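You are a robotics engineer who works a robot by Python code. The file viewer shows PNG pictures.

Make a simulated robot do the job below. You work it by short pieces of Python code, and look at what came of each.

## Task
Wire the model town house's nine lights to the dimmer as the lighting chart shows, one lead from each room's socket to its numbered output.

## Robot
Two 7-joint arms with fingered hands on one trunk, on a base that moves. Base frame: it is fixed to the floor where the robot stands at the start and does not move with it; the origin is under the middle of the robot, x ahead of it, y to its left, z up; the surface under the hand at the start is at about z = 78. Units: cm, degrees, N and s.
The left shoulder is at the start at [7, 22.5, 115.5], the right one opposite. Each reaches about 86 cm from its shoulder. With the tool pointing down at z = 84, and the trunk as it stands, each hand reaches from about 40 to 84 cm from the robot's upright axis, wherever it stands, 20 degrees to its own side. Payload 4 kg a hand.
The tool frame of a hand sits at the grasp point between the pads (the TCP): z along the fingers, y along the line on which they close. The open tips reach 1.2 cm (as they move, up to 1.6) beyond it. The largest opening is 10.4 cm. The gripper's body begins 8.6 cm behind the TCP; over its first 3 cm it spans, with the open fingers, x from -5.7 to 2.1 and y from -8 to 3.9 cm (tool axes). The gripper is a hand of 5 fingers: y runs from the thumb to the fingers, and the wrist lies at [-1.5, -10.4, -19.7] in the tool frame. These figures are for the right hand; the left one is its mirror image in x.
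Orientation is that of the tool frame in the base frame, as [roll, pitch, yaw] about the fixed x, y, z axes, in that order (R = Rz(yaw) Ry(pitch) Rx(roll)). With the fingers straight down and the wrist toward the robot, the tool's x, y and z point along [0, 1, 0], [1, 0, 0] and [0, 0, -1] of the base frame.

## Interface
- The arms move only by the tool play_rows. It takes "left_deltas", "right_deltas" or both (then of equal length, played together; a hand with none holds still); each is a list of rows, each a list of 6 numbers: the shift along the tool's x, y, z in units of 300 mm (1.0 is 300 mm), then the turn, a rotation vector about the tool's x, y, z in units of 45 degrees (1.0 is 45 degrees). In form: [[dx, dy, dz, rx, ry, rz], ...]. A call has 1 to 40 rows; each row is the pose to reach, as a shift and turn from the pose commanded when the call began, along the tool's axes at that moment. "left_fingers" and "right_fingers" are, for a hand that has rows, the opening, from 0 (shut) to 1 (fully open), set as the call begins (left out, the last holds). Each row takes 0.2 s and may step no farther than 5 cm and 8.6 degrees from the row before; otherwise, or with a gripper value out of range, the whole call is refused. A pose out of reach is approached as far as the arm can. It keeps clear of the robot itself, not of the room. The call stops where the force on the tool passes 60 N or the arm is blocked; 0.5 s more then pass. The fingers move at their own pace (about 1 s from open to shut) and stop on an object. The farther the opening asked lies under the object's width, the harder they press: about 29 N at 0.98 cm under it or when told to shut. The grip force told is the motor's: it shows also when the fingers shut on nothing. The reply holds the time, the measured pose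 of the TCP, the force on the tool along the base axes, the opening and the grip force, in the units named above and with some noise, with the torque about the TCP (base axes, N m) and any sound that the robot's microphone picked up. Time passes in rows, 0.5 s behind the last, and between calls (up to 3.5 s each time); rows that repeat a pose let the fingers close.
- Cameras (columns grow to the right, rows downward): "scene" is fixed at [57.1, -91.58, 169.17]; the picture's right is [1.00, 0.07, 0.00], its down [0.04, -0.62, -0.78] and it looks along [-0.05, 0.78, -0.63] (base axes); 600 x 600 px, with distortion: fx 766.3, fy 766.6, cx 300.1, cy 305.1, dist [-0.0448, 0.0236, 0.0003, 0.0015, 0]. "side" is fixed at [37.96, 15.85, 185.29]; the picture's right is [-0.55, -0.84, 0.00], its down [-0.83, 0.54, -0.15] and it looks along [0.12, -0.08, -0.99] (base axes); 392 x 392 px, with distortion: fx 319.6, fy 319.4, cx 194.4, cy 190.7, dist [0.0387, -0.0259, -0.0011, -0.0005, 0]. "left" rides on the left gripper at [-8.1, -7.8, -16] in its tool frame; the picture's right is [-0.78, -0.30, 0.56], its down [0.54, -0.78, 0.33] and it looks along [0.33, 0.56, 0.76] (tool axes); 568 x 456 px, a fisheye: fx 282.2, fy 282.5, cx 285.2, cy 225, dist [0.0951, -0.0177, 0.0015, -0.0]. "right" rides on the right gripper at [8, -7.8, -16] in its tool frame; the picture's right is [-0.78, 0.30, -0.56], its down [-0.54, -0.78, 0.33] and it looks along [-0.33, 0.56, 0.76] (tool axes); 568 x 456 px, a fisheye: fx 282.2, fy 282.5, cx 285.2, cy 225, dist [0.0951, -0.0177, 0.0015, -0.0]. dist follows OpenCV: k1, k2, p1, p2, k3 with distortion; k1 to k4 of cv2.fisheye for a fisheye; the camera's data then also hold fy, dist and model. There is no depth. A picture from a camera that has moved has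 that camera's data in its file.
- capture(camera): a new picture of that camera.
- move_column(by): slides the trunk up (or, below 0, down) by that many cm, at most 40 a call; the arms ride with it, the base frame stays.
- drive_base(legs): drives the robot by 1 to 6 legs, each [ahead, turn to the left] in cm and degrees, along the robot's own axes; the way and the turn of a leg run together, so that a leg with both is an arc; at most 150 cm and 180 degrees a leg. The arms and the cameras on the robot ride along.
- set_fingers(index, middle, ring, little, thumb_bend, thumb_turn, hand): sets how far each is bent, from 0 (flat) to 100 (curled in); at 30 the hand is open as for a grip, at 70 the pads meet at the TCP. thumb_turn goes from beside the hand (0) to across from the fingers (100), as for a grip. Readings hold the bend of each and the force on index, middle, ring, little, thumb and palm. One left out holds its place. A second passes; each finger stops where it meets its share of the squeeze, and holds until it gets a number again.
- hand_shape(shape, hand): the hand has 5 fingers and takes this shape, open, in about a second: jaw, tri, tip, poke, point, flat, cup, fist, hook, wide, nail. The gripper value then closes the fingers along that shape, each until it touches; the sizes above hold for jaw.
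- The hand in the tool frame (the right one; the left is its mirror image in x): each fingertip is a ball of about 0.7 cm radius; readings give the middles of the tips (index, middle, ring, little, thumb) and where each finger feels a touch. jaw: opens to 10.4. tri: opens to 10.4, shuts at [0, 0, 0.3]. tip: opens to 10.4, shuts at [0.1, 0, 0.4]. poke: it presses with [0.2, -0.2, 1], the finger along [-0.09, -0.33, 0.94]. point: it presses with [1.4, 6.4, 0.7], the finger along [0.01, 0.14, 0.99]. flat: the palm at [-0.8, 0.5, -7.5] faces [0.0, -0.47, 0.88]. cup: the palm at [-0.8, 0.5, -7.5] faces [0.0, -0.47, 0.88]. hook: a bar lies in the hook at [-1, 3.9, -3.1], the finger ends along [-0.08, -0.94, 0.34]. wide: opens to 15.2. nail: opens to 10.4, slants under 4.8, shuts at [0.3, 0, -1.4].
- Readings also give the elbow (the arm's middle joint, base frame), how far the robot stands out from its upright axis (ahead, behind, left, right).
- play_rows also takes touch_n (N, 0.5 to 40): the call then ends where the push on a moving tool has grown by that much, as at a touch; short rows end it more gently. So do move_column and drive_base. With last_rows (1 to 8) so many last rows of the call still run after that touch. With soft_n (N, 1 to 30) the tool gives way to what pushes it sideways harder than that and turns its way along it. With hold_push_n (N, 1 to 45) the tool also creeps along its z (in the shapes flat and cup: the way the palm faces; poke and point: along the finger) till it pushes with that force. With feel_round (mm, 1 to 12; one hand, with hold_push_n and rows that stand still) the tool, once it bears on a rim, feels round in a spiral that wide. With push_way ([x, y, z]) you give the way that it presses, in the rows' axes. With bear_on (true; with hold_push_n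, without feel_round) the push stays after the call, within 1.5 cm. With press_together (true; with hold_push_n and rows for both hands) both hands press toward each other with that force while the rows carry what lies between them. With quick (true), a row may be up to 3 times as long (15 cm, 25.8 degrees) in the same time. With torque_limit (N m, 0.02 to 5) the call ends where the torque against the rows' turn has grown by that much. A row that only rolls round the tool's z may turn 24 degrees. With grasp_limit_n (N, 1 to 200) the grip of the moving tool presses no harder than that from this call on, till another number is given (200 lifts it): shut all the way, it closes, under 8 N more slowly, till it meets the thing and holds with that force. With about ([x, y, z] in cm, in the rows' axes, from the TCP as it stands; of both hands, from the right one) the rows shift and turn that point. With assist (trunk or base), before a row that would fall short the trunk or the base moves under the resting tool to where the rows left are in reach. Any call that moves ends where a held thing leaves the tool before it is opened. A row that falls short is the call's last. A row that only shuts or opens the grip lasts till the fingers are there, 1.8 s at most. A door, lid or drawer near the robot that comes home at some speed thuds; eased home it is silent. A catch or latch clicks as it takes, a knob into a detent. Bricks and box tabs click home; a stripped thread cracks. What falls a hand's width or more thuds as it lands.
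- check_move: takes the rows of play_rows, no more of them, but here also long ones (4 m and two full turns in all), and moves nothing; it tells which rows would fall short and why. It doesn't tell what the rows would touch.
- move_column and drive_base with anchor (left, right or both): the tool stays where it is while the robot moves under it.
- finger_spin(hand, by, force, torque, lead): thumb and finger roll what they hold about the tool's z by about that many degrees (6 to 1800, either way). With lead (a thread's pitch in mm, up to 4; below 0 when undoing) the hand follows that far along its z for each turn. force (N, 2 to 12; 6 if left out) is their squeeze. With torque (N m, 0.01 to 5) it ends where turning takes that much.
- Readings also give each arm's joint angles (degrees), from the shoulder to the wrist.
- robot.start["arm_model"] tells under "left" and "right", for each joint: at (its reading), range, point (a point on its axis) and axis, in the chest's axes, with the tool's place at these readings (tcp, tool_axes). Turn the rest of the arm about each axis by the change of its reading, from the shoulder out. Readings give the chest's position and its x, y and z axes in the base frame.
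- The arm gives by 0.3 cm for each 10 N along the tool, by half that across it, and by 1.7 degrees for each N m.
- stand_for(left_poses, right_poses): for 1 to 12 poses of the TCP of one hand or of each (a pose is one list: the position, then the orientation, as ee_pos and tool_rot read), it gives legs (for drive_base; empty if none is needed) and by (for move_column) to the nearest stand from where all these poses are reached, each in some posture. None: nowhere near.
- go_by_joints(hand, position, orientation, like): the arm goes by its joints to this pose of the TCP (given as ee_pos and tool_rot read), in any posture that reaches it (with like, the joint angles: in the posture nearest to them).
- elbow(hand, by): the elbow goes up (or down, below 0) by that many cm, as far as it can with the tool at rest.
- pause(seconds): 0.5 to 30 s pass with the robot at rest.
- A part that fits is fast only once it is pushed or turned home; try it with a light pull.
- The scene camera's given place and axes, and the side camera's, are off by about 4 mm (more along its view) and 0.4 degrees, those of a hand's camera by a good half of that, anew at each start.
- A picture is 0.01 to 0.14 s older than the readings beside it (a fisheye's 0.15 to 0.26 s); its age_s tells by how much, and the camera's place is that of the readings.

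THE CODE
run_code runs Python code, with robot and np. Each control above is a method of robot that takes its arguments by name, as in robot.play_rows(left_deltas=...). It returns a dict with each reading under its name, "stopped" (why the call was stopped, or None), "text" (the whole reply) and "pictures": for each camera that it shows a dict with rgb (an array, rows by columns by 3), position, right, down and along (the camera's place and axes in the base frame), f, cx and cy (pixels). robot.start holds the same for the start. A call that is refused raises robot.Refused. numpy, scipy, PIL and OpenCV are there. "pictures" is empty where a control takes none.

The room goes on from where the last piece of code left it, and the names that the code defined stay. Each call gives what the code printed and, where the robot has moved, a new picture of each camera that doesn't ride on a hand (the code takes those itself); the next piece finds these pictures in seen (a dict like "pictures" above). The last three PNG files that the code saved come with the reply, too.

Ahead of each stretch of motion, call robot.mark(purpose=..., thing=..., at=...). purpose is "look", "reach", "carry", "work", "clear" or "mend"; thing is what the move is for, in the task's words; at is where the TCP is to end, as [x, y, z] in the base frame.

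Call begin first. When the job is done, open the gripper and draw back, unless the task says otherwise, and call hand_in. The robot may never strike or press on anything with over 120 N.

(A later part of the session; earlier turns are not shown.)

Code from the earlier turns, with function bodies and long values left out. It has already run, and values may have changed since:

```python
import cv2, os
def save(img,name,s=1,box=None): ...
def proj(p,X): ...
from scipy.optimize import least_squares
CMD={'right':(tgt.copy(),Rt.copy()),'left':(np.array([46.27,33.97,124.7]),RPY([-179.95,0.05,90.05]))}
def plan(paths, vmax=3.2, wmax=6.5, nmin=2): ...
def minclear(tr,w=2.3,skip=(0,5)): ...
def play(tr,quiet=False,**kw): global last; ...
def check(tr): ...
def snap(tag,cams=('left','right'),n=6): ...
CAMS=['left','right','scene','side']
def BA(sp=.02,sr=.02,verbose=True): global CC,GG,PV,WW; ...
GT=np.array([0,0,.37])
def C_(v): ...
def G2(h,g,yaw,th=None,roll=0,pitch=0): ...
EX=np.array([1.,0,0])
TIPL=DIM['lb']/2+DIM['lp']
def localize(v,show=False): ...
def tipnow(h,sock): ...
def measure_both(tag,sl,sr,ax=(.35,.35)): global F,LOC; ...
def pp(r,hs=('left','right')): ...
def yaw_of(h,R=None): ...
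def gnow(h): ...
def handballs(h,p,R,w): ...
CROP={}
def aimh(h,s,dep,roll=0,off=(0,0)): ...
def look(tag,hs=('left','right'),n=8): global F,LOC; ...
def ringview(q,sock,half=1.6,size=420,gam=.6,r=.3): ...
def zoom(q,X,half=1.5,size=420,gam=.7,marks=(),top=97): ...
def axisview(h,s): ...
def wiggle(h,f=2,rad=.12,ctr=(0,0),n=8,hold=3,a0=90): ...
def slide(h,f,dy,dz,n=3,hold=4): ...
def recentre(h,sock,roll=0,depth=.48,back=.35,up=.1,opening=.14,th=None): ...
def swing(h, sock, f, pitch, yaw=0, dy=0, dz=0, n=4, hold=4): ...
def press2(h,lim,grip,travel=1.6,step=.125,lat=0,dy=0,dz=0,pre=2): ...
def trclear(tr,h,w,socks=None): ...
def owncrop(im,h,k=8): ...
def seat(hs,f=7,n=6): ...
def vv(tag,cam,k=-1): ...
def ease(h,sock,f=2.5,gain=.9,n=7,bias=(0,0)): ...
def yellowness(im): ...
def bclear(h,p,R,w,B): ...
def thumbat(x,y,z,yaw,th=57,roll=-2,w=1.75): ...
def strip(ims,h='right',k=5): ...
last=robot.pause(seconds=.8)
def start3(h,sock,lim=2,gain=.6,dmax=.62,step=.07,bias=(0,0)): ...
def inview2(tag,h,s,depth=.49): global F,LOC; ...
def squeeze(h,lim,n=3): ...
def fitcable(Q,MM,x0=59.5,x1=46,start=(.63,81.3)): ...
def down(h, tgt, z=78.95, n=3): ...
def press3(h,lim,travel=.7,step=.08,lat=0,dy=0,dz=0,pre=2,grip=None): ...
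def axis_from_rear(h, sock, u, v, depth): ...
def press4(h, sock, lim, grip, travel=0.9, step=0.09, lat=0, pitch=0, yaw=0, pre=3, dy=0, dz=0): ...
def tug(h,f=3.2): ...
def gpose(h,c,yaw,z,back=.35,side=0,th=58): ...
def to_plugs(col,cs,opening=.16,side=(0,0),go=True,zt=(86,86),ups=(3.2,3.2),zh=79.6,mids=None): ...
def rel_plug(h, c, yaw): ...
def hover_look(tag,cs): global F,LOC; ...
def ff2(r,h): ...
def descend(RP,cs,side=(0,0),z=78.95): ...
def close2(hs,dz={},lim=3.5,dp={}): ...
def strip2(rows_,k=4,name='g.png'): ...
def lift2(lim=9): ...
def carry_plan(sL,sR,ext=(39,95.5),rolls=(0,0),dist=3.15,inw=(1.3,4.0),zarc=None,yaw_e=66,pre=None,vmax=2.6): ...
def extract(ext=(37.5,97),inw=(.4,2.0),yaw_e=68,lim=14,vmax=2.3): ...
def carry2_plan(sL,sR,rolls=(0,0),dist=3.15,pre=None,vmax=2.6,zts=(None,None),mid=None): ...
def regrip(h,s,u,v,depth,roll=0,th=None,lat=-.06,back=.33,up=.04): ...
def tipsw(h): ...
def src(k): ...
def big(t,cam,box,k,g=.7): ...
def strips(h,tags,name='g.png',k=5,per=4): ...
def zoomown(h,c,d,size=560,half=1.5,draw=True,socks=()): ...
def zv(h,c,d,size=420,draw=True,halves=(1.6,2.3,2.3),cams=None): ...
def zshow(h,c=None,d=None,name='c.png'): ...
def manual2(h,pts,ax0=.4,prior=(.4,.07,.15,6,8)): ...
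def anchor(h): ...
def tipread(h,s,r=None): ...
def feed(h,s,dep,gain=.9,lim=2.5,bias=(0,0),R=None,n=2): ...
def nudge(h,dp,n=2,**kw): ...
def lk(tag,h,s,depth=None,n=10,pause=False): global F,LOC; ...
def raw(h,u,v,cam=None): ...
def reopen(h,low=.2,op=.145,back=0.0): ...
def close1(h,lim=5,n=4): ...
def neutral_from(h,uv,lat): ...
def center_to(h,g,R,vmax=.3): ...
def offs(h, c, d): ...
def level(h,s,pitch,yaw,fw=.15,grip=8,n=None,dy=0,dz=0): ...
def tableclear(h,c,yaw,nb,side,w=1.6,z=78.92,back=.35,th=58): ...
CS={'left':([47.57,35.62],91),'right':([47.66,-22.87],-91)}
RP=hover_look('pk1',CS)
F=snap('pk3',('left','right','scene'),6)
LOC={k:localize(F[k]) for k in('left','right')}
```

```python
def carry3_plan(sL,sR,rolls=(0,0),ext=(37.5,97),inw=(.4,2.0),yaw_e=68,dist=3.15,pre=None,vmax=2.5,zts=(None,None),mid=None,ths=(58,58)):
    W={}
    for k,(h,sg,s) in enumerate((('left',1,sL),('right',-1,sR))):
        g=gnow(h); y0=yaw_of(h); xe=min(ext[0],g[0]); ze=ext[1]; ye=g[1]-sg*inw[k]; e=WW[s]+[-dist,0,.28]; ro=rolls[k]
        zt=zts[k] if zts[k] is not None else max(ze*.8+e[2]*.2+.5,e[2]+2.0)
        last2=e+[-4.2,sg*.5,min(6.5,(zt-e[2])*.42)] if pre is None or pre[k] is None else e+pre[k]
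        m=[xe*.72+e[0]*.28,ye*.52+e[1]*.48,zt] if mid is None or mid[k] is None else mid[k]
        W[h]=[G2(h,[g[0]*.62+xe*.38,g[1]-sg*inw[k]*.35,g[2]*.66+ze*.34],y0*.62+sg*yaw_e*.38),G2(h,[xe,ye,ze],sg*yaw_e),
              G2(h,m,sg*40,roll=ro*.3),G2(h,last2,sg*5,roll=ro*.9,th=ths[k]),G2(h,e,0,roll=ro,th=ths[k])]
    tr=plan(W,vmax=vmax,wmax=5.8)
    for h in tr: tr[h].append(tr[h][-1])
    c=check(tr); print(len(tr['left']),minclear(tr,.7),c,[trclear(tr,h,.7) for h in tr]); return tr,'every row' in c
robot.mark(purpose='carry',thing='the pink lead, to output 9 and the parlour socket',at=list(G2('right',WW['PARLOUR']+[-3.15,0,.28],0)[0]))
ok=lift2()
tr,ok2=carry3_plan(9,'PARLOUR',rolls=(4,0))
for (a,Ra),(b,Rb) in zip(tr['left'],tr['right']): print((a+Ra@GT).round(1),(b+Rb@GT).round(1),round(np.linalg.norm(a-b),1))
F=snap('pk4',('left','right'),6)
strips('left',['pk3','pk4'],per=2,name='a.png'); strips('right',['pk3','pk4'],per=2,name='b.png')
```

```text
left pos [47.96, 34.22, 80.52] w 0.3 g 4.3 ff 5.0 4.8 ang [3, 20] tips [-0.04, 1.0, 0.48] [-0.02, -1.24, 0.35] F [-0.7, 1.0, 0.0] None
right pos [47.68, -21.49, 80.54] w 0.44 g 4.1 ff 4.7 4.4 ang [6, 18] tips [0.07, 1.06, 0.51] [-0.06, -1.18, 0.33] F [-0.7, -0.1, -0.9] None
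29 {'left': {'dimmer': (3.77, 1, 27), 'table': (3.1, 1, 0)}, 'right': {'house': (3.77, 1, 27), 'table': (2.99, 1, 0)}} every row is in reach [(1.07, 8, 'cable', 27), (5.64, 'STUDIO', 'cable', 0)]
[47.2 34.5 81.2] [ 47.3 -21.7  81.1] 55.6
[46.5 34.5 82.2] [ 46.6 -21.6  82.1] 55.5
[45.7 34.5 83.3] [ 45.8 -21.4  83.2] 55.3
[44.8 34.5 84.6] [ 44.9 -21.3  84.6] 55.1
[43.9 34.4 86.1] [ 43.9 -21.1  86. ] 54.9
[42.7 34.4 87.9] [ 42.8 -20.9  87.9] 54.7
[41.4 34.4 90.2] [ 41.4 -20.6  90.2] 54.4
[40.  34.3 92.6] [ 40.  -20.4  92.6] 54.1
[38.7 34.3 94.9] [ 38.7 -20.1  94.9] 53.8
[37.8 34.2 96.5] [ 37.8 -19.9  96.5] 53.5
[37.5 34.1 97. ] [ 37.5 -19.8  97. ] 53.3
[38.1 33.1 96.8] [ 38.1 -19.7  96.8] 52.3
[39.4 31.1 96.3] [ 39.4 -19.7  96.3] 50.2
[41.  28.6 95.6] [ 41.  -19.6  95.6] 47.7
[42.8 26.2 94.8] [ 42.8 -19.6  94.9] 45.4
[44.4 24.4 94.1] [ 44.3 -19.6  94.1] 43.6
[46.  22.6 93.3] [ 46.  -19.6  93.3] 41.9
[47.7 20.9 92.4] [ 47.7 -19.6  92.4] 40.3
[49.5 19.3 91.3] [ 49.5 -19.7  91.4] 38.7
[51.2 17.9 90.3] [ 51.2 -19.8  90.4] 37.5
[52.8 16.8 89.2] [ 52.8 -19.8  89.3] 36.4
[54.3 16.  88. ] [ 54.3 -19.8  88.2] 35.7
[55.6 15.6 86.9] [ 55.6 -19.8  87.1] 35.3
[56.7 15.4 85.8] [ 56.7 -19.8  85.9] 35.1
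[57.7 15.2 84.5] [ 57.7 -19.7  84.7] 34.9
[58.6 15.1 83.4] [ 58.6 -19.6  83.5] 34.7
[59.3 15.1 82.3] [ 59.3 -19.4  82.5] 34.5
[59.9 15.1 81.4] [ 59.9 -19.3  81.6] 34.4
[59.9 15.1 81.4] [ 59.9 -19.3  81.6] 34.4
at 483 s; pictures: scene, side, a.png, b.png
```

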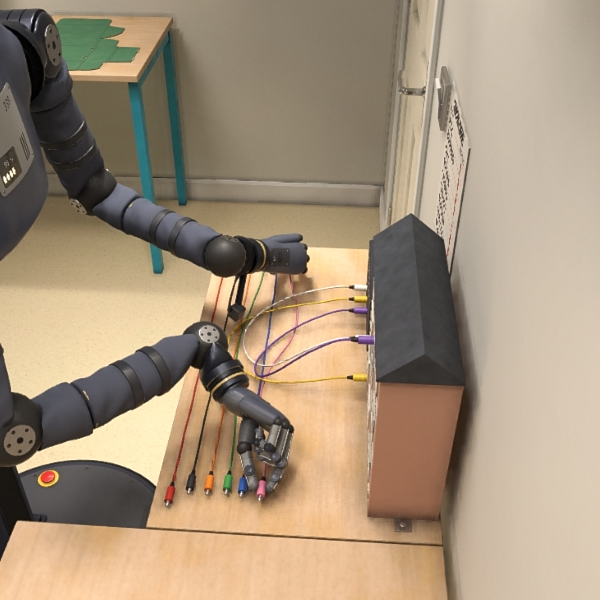

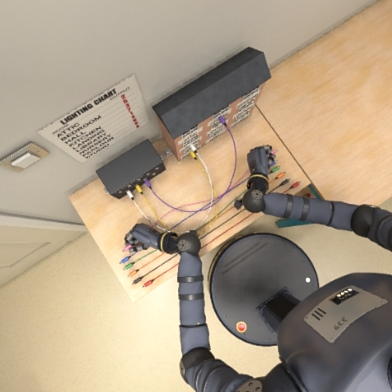

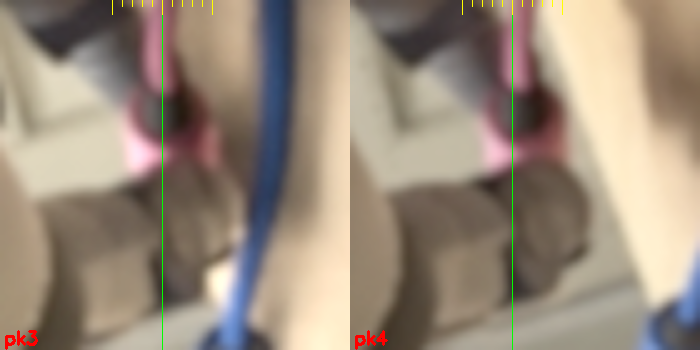

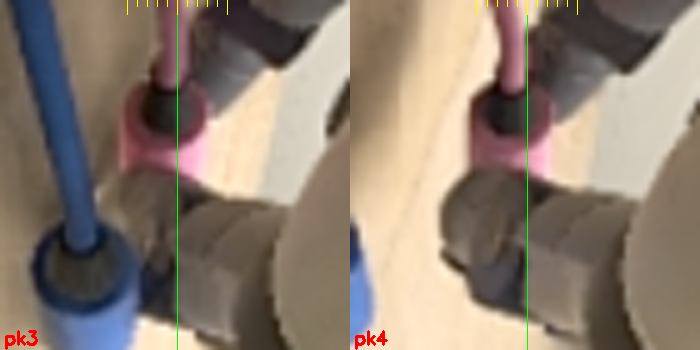

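```python
r=extract()
F=snap('pk5',CAMS,4); save(np.hstack([F['left']['rgb'],F['right']['rgb']]),'h.png')
```

```text
11 every row is in reach
left pos [37.54, 33.81, 97.03] w 0.36 g 6.5 ff 7.2 7.0 ang [13, 17] tips [-0.04, 1.0, 0.48] [-0.02, -1.24, 0.35] F [0.5, -0.5, -0.3] None
right pos [37.06, -19.26, 97.15] w 0.49 g 6.4 ff 6.6 6.4 ang [-9, 17] tips [0.19, 1.1, 0.42] [-0.06, -1.18, 0.33] F [-0.2, 0.6, -0.5] None
[array([-19.,  46., -24., 144., -32., -82.,   4.]), array([  -1.,   22.,  -54.,  137.,  -53., -100.,   -6.])]
at 486 s; pictures: scene, side, h.png
```

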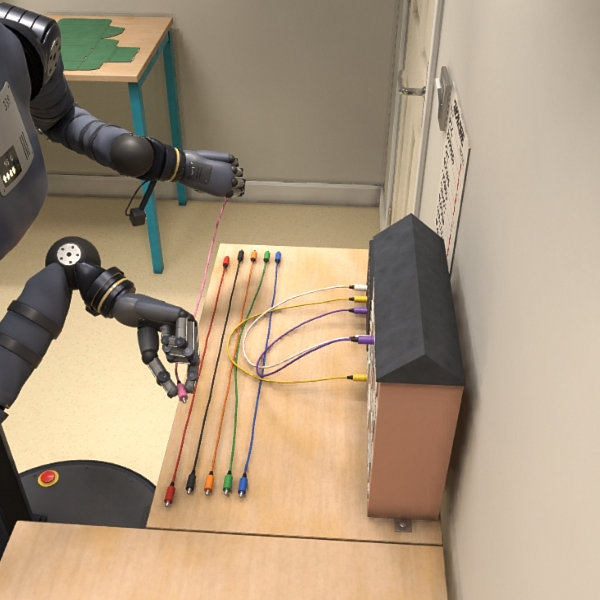

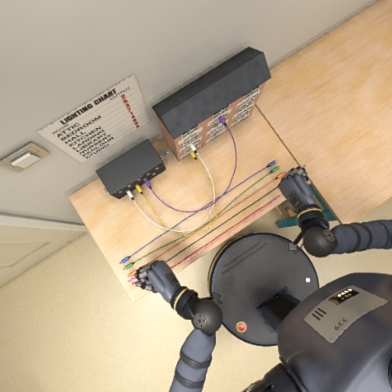

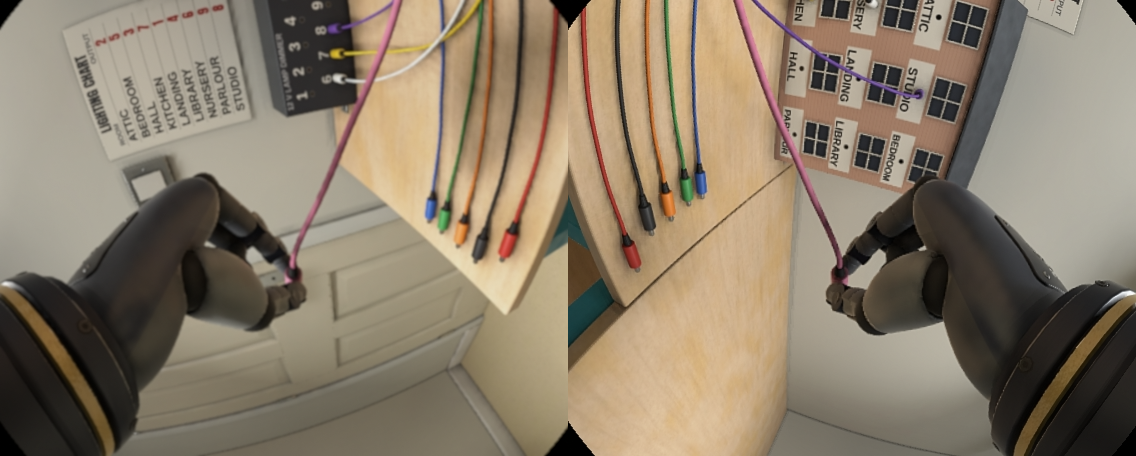

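```python
from scipy.ndimage import map_coordinates, gaussian_filter, median_filter
from scipy.interpolate import splprep, splev
F=snap('pk5b',CAMS,10)
def colmask(rgb,col):
    I=rgb.astype(float); R,G,B=I[...,0],I[...,1],I[...,2]; S=I.sum(2)+30
    m={'purple':(B-G)/S,'pink':(R+B-2*G)/S*.7,'blue':(B-R)/S,'green':(G-R)/S,'yellow':(G-B)/S,'white':(B-R)/S+(S/1500),'orange':(R-B)/S,'red':(R-G)/S,'black':-S/1500}[col]
    m=m-median_filter(m,9); return np.clip(m/np.percentile(m[m>0],99.7),0,1)
def fitlead(F,col,s0,s1,P0,cams=('scene','side'),show=True):
    a=WW[s0]+[-3.4,0,0]; b=WW[s1]+[-3.4,0,0]; Q=[C_(F[c]) for c in cams]; M=[colmask(q['rgb'],col) for q in Q]; X=np.array(P0,float)
    def curve(x):
        P=np.vstack([a+[1,0,0],a,x.reshape(-1,3),b,b+[1,0,0]]); tck,u=splprep(P.T,s=0,k=3); return np.array(splev(np.linspace(u[1],u[-2],90),tck)).T
    for sg in(3,1.6,.8):
        G=[gaussian_filter(m,sg)*sg*1.6 for m in M]
        def f(x):
            P=curve(x); e=[np.sqrt(np.clip(1.1-map_coordinates(g,proj(q,P)[:,::-1].T,order=1,mode='nearest'),.01,2)) for q,g in zip(Q,G)]
            L=np.linalg.norm(np.diff(P,axis=0),axis=1); k=np.diff(P,2,axis=0)/L.mean()**2
            return np.r_[np.concatenate(e),(L.sum()-53.9)*.6,np.diff(k,axis=0).ravel()*9,np.clip(78.16-P[:,2],0,9)*3,(x-X.ravel())*.08]
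        X=least_squares(f,X.ravel(),diff_step=1e-3,max_nfev=40).x.reshape(-1,3)
    P=curve(X.ravel()); print(col,'length',np.linalg.norm(np.diff(P,axis=0),axis=1).sum().round(1),X.round(1).tolist()); return P
def drawleads(F,Ps,name='a.png'):
    ims=[]
    for c,box,k in(('scene',(200,230,400,480),3.6),('side',(100,70,290,260),4.7)):
        q=C_(F[c]); im=cv2.resize(q['rgb'][box[1]:box[3],box[0]:box[2]],None,fx=k,fy=k,interpolation=cv2.INTER_CUBIC)
        for P in Ps:
            for p in ((proj(q,P[::2])-box[:2]+.5)*k-.5): cv2.circle(im,tuple(np.round(p).astype(int)),1,(0,0,0),-1)
        ims.append(im[:890])
    save(np.hstack(ims),name)
CAB={}
CAB['purple']=fitlead(F,'purple','STUDIO',8,[(55.5,-9,96.5),(50.5,-7.5,91),(46.5,-3.5,84.5),(44.3,3,80.5),(45.5,10,78.8),(49.5,15,78.8),(55,17.7,80.3)])
CAB['white']=fitlead(F,'white','NURSERY',6,[(55,.7,88.5),(49,2,84.5),(43.5,6.5,80.5),(40.8,13,78.8),(42.5,20,78.8),(48,24,78.8),(54,25.2,80.2)])
CAB['yellow']=fitlead(F,'yellow','KITCHEN',7,[(54,.5,80.4),(47,1,78.6),(41,4,78.6),(38.4,10.5,78.6),(40.5,17,78.6),(46.5,20.5,78.6),(54,21.7,80.2)])
drawleads(F,CAB.values())
```

```text
purple length 54.4 [[55.4, -9.2, 96.4], [50.1, -7.4, 90.6], [46.3, -3.4, 84.6], [44.4, 2.6, 80.5], [44.8, 8.1, 78.6], [48.1, 14.1, 78.3], [55.2, 18.1, 80.1]]
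white length 54.5 [[54.6, 0.6, 88.2], [48.9, 1.2, 83.6], [42.8, 5.7, 78.9], [41.0, 13.0, 78.4], [43.3, 19.0, 78.4], [48.0, 23.1, 79.4], [53.8, 25.1, 80.6]]
yellow length 53.5 [[54.0, 0.7, 80.0], [47.4, 1.6, 78.6], [40.7, 5.3, 78.6], [40.1, 10.9, 78.7], [40.5, 17.2, 78.3], [45.9, 21.0, 78.4], [53.9, 21.8, 79.9]]
at 486 s; pictures: a.png
```

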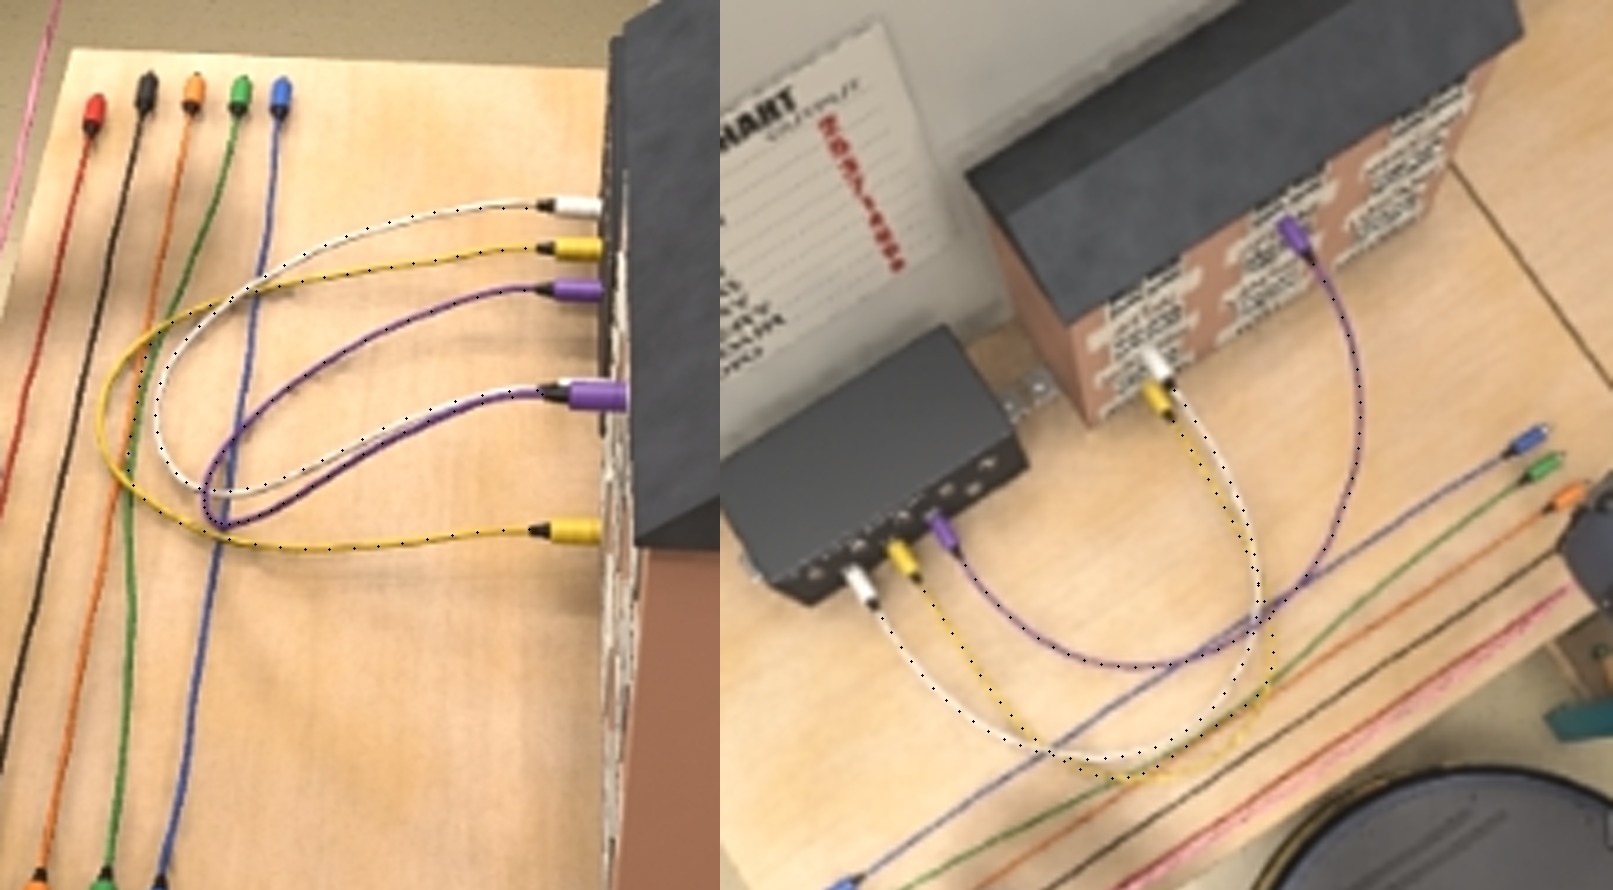

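```python
def cabclear(tr,h,w):
    out={}
    for i,(p,R) in enumerate(tr[h]):
        P,rr=handballs(h,p,R,w)
        for col,C in CAB.items():
            D=np.linalg.norm(P[:,None]-C[None],axis=2)-rr[:,None]-.17; a,b=np.unravel_index(D.argmin(),D.shape)
            if D[a,b]<1.5 and (col not in out or D[a,b]<out[col][0]): out[col]=(round(float(D[a,b]),2),i,C[b].round(0).tolist())
    return out
tr,ok=carry2_plan(9,'PARLOUR',rolls=(4,0))
print([cabclear(tr,h,.7) for h in tr])
if ok:
    r=play(tr,quiet=True); pp(r)
    measure_both('pk6',9,'PARLOUR',ax=(.45,.35)); zshow('left',name='b.png'); zshow('right')
```

```text
19 {'left': {'dimmer': (3.77, 1, 17), 'table': (3.13, 1, 17)}, 'right': {'house': (3.77, 1, 17), 'table': (3.5, 1, 17)}} every row is in reach [(1.07, 8, 'cable', 17), (5.9, 'STUDIO', 'cable', 15)]
[{'purple': (1.14, 18, [59.0, 18.0, 81.0])}, {}]
left pos [59.72, 15.12, 81.65] w 0.35 g 6.2 ff 6.4 7.0 ang [24, 22] tips [-0.04, 1.0, 0.48] [-0.09, -1.09, 0.36] F [0.1, -0.1, 1.0] None
right pos [59.47, -19.14, 81.9] w 0.45 g 6.5 ff 6.0 5.7 ang [4, 29] tips [0.05, 1.06, 0.35] [-0.46, -1.02, 0.27] F [1.0, -0.4, -0.2] None
  localize left [ 0.07 -0.09  0.12  0.02  0.   -0.07] 15 pts, median err 0.39 max 0.9
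  localize right [-0.07 -0.01  0.01  0.01 -0.    0.05] 10 pts, median err 0.17 max 0.4
  inhand left ax,lat,up,yaw,pitch [ 0.08 -0.03  0.04 -0.02  0.03] sd [0.04 0.04 0.04 0.3  0.3 ]
  inhand left ax,lat,up,yaw,pitch [-0.01  0.02 -0.31  0.17 -1.43] sd [0.01 0.01 0.01 0.42 0.33]
   left ax 0.53 c [60.58 15.07 80.8 ] d [ 1.     0.001 -0.023] tip [62.72 15.07 80.75]
    left tool [59.76 15.02 81.49] cmd [59.6  15.04 81.58] meas [59.73, 15.14, 81.65] tip-socket [-0.34  0.02 -0.36]
  inhand right ax,lat,up,yaw,pitch [0.08 0.11 0.09 0.15 0.07] sd [0.02 0.03 0.04 0.29 0.3 ]
  inhand right ax,lat,up,yaw,pitch [ 0.01 -0.07  0.07  1.23  2.42] sd [0.01 0.01 0.01 0.42 0.33]
   right ax 0.43 c [ 60.23 -19.18  81.55] d [0.999 0.021 0.047] tip [ 62.38 -19.14  81.65]
    right tool [ 59.5  -19.15  81.87] cmd [ 59.55 -19.34  81.81] meas [59.48, -19.15, 81.88] tip-socket [-0.64  0.2   0.32]
   left relief end, rear, front, tip: [[201, 115], [209, 174], [225, 294], [230, 335]]
   right relief end, rear, front, tip: [[265, 40], [245, 125], [196, 323], [178, 398]]
   scene relief end, rear, front, tip: [[22, 211], [112, 217], [328, 230], [413, 235]]
   right relief end, rear, front, tip: [[216, 109], [219, 167], [225, 286], [227, 327]]
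   left relief end, rear, front, tip: [[187, 45], [204, 127], [245, 319], [261, 392]]
   scene relief end, rear, front, tip: [[21, 225], [112, 226], [331, 227], [418, 228]]
at 490 s; pictures: scene, side, a.png, b.png, c.png
```

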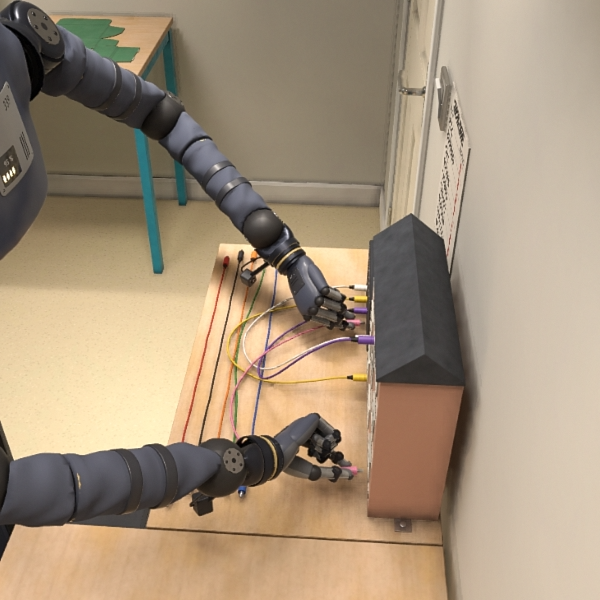

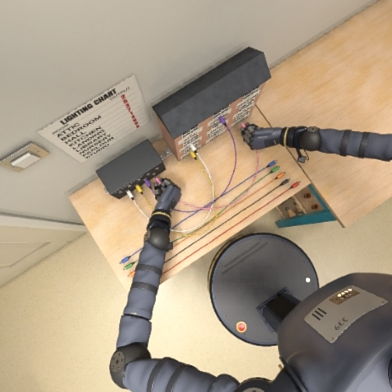

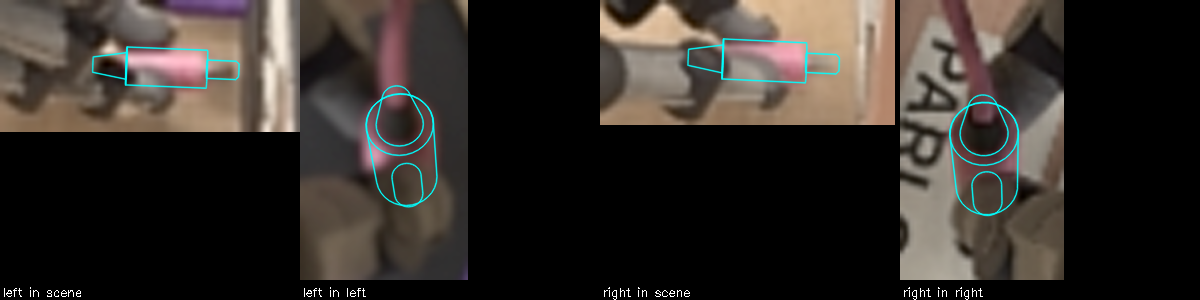

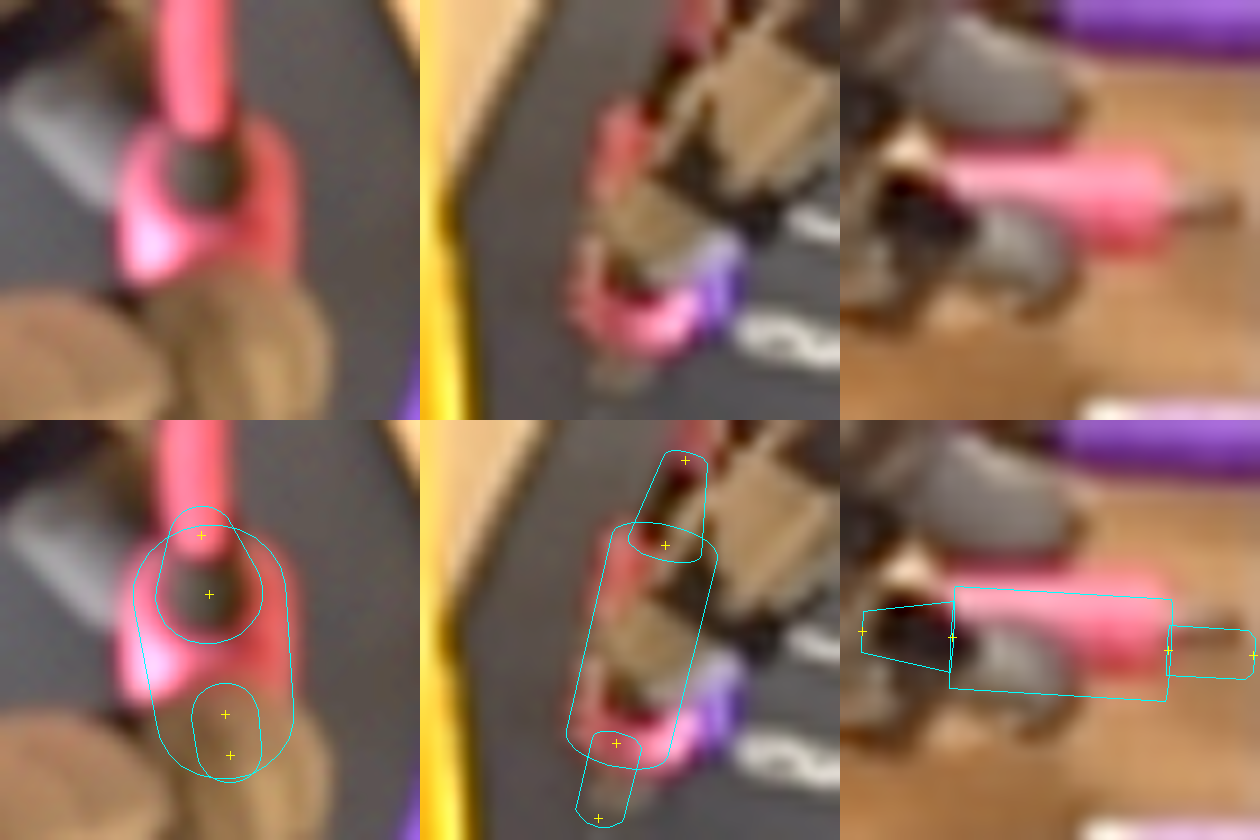

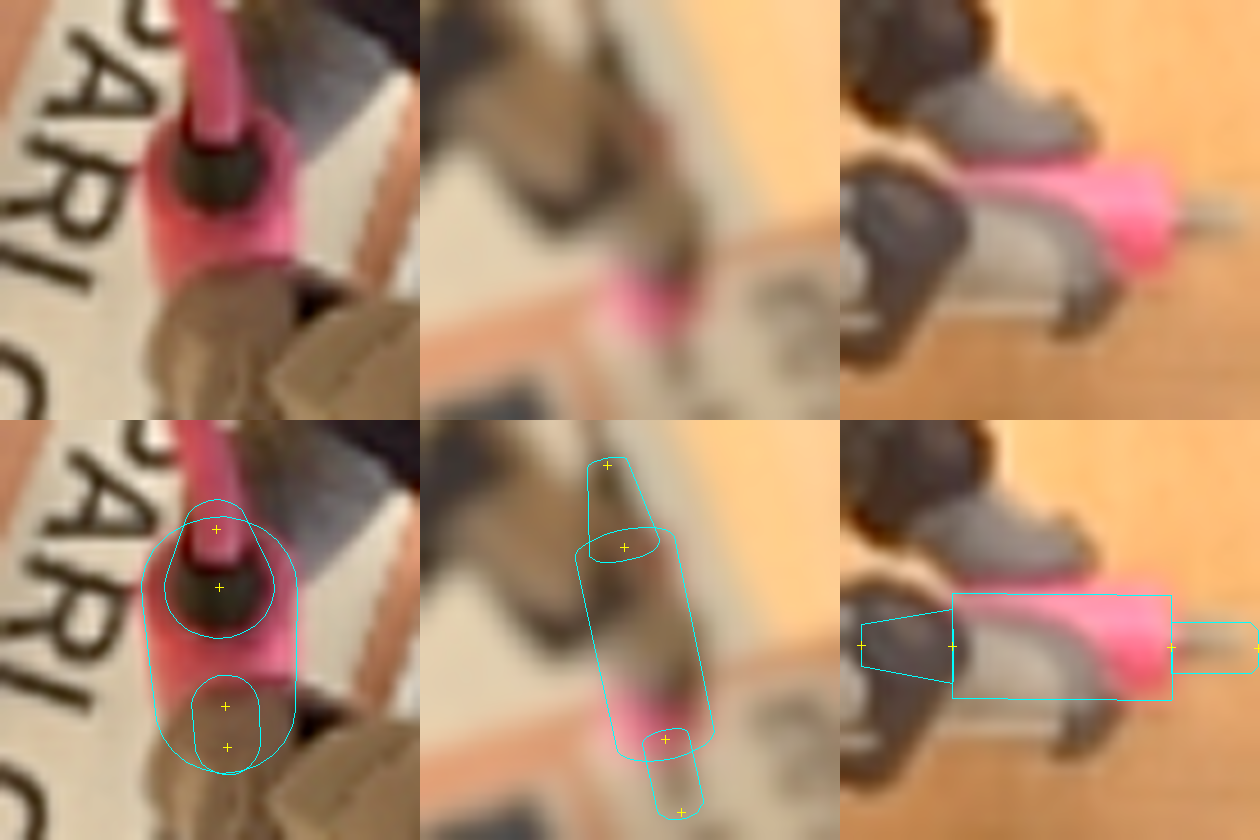

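```python
print(raw('left',207,172).round(1),raw('right',219,165).round(1))
manual2('left',[('left',-1.2,207,172,3),('left',-2.2,198,115,10),('right',1.2,212,322,8),('right',2.15,195,382,10),('scene',1.2,330,204,5),('scene',2.15,405,210,7)],.5,prior=(.4,.1,.2,6,8))
manual2('right',[('right',-1.2,219,166,3),('right',-2.2,218,118,10),('left',1.2,235,308,10),('left',2.15,258,385,12),('scene',1.2,332,216,5),('scene',2.15,410,216,7)],.4,prior=(.4,.1,.2,6,8))
print(tipnow('left',9),tipnow('right','PARLOUR'))
strips('left',['pk4','pk5b','pk6'],per=3,name='a.png'); strips('right',['pk4','pk5b','pk6'],per=3,name='b.png'); save(np.hstack([F['left']['rgb'],F['right']['rgb']]),'h.png')
```

```text
[294.2 270.4] [272.5 274.6]
left x [-0.01 -0.07 -0.28 -3.79 -1.1 ] sd [0.04 0.03 0.03 1.81 1.24] res [-0.1  0.4 -0.1 -0.9  0.5 -0.4  0.4  0.9 -0.8  0.9  0.9 -0.1 -0.  -0.7 -1.4 -0.6 -0.1] 
   c [60.55 15.15 80.83] yaw,pitch [ 4.  -0.7] tip [62.69 15.3  80.8 ]
right x [-0.01 -0.05  0.09  3.12  3.04] sd [0.04 0.03 0.03 1.48 1.44] res [ 0.2  0.2 -0.4 -0.6  0.7  1.  -0.   0.6 -1.   0.4  0.5 -0.1 -0.  -0.5  0.4  0.5  0.4] 
   c [ 60.19 -19.16  81.57] yaw,pitch [3.1 3.3] tip [ 62.33 -19.04  81.69]
[-0.37  0.25 -0.31] [-0.69  0.3   0.36]
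at 490 s; pictures: a.png, b.png, h.png
```

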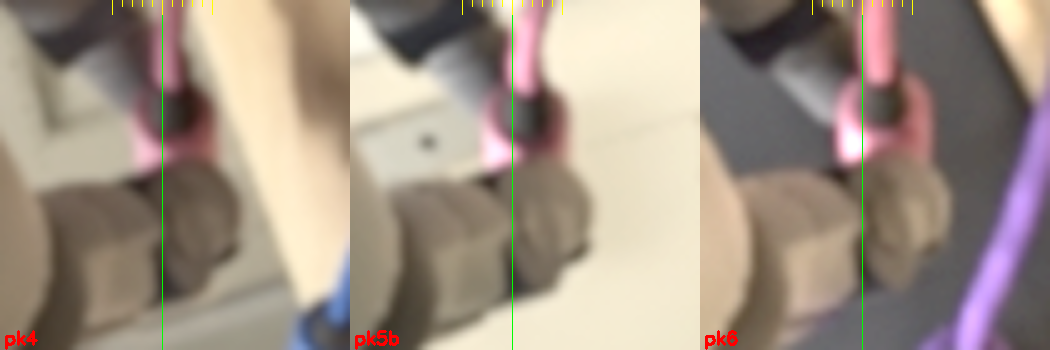

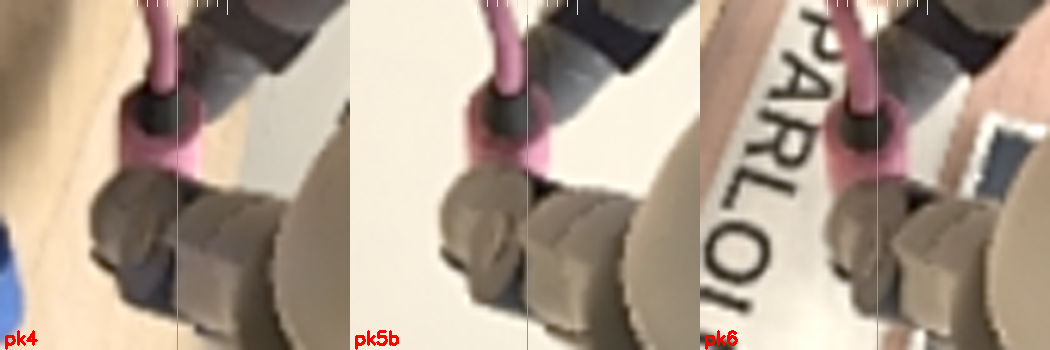

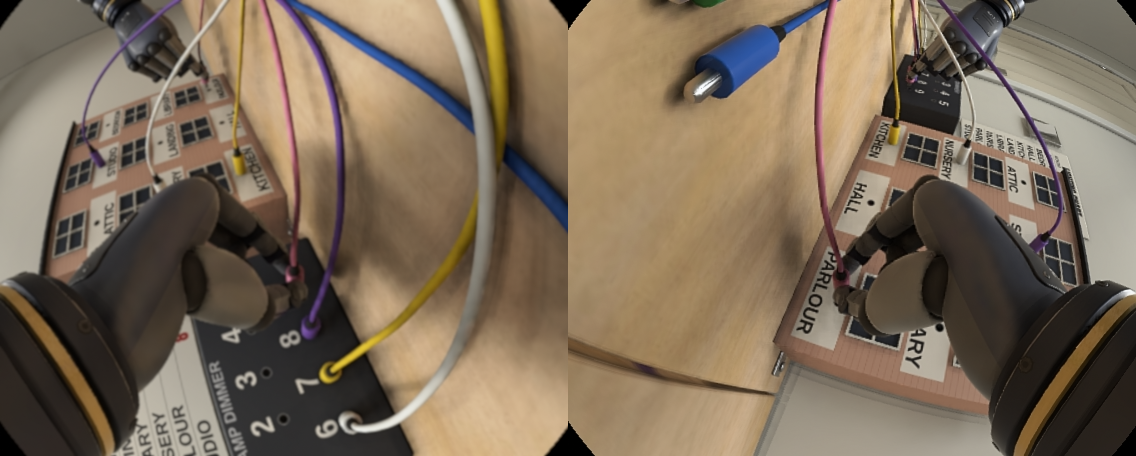

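```python
def lineup(tag,sL,sR,rolls=(0,0),dep=-.25):
    global F,LOC
    W={}
    for h,s,ro in(('left',sL,rolls[0]),('right',sR,rolls[1])):
        if s is not None: W[h]=[aimh(h,s,dep,ro)]
    tr=plan(W,vmax=.5,wmax=2.5,nmin=3)
    for h in tr: tr[h].append(tr[h][-1])
    r=play(tr,quiet=True); F=snap(tag,('left','right','scene'),10); LOC={k:localize(F[k]) for k in('left','right')}
    for h,s,nm in(('left',sL,'b.png'),('right',sR,'c.png')):
        if s is not None: print(h,'tip',tipnow(h,s),'tool',LOC[h][1].round(2),'cmd',CMD[h][0].round(2),'reading',last[h+'_ee_pos'],ff2(r,h)); zshow(h,name=nm)
lineup('pk7',9,'PARLOUR',(4,0))
```

```text
left tip [-0.44 -0.05  0.03] tool [59.67 14.91 81.79] cmd [59.85 14.97 81.76] reading [59.74, 14.98, 81.69] (6.4, 6.8)
   left relief end, rear, front, tip: [[197, 97], [207, 164], [227, 303], [234, 350]]
   right relief end, rear, front, tip: [[246, 34], [233, 118], [202, 312], [190, 386]]
   scene relief end, rear, front, tip: [[30, 211], [120, 215], [337, 224], [422, 228]]
right tip [-0.35 -0.09 -0.05] tool [ 59.85 -19.39  81.61] cmd [ 59.94 -19.3   81.66] reading [59.87, -19.42, 81.61] (6.0, 5.7)
   right relief end, rear, front, tip: [[205, 121], [211, 176], [223, 287], [227, 325]]
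   left relief end, rear, front, tip: [[171, 45], [194, 129], [249, 321], [270, 395]]
   scene relief end, rear, front, tip: [[20, 211], [111, 216], [329, 228], [416, 233]]
at 491 s; pictures: scene, side, b.png, c.png
```

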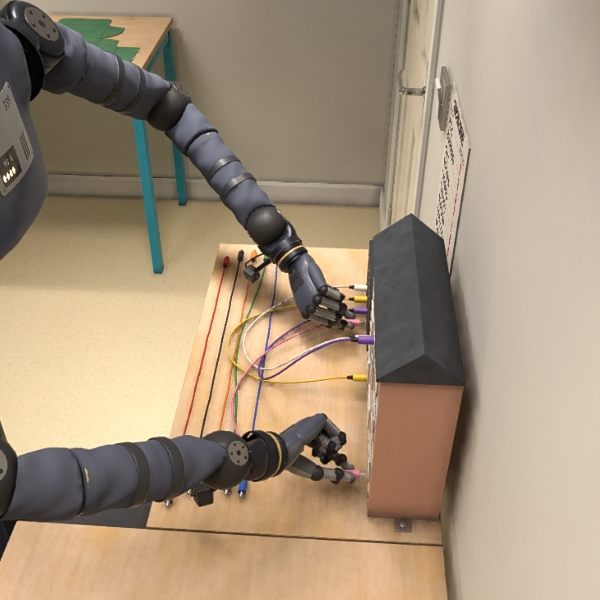

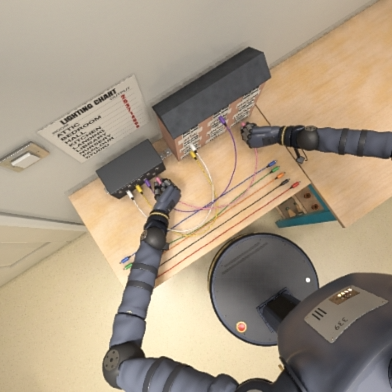

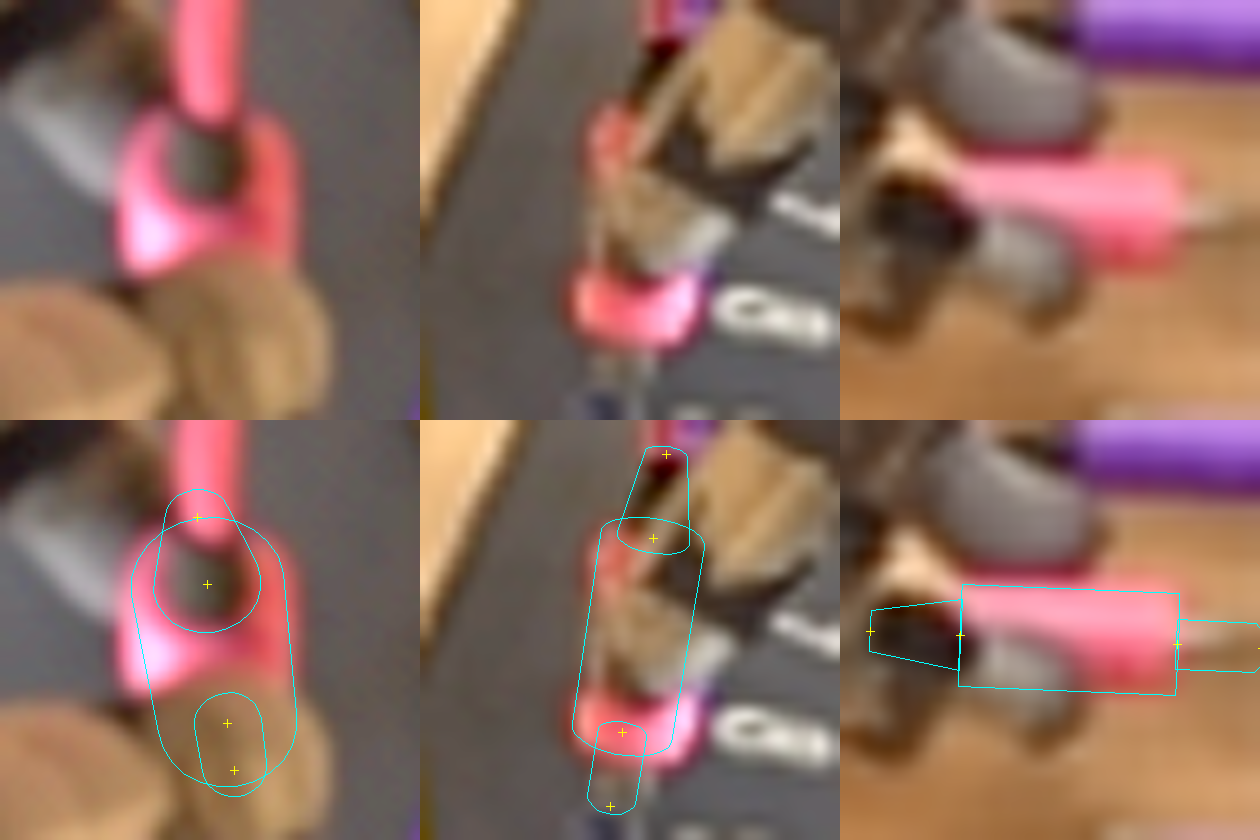

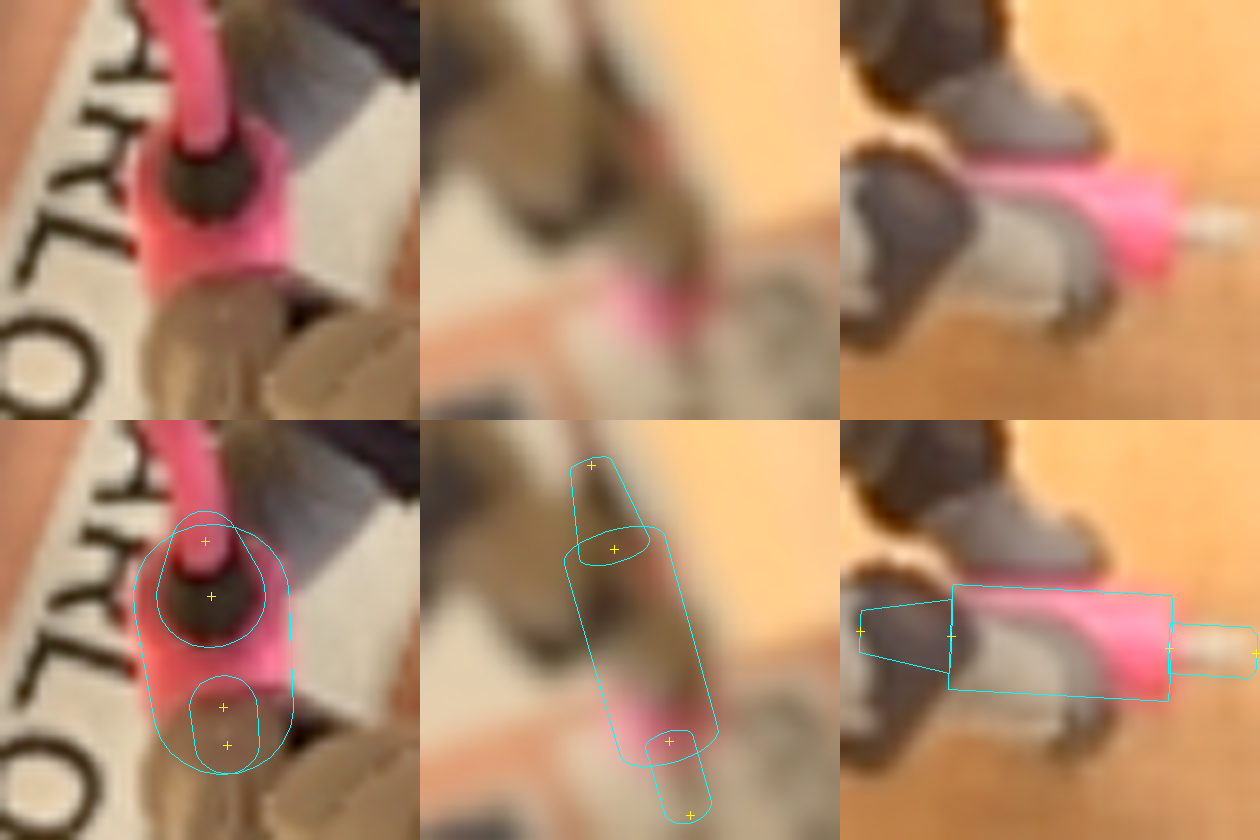

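```python
robot.mark(purpose='work',thing='push the pink plugs into output 9 and the parlour socket',at=list(CMD['left'][0]+[1.3,0,0]))
print(start3('left',9,lim=3.2,gain=.8,dmax=.8,step=.08,bias=(0,-.03)))
print(start3('right','PARLOUR',lim=3.2,gain=.8,dmax=.8,step=.08,bias=(0,0.02)))
def lk2(tag,sL,sR,dL=.27,dR=.27,n=10):
    global F,LOC
    F=snap(tag,('left','right','scene'),n); LOC={k:localize(F[k]) for k in('left','right')}
    for h,s,dd,nm in(('left',sL,dL,'b.png'),('right',sR,dR,'c.png')):
        if s is not None:
            print(h,'rigid tip',tipnow(h,s),'tool',LOC[h][1].round(2),'cmd',CMD[h][0].round(2),'reading',last[h+'_ee_pos'],ff2(last,h)); zshow(h,WW[s]+[dd-TIPL,0,0],EX,name=nm); print('   crop',CROP[h,h][1:])
lk2('pk8',9,'PARLOUR')
```

```text
left start: row depth 0.16 depth by reading 0.09 moved [ 0.53 -0.05  0.17] F [0.7, -0.5, 0.1] ff 0.0 0.0 tips [-0.14, 0.54, 0.32] [0.0, -0.63, 0.3] the held thing left the tool; the commanded p
(np.float64(0.16), np.float64(0.09000000000000113))
right start: row depth 0.64 depth by reading 0.32 moved [0.67 0.04 0.07] F [-0.7, 0.8, -0.2] ff 0.0 0.0 tips [0.39, -0.56, -0.07] [-0.66, 0.32, -0.16] : the force on the tool changed by as much as
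(np.float64(0.64), np.float64(0.3200000000000017))
left rigid tip [0.08 0.05 0.01] tool [60.18 15.01 81.78] cmd [60.42 15.01 81.71] reading [60.26, 14.94, 81.86] (0.1, 0.0)
   left relief end, rear, front, tip: [[199, 96], [209, 161], [228, 298], [235, 345]]
   right relief end, rear, front, tip: [[253, 36], [240, 120], [209, 314], [197, 388]]
   scene relief end, rear, front, tip: [[29, 212], [119, 216], [336, 226], [421, 230]]
   crop (272, 254, 9.130434782608695)
right rigid tip [ 0.35 -0.03  0.01] tool [ 60.54 -19.33  81.66] cmd [ 60.65 -19.23  81.72] reading [60.53, -19.39, 81.7] (0.0, 0.0)
   right relief end, rear, front, tip: [[206, 122], [211, 177], [223, 289], [227, 327]]
   left relief end, rear, front, tip: [[166, 43], [189, 126], [244, 318], [265, 391]]
   scene relief end, rear, front, tip: [[24, 218], [115, 223], [333, 235], [420, 239]]
   crop (250, 255, 9.130434782608695)
at 496 s; pictures: scene, side, b.png, c.png
```

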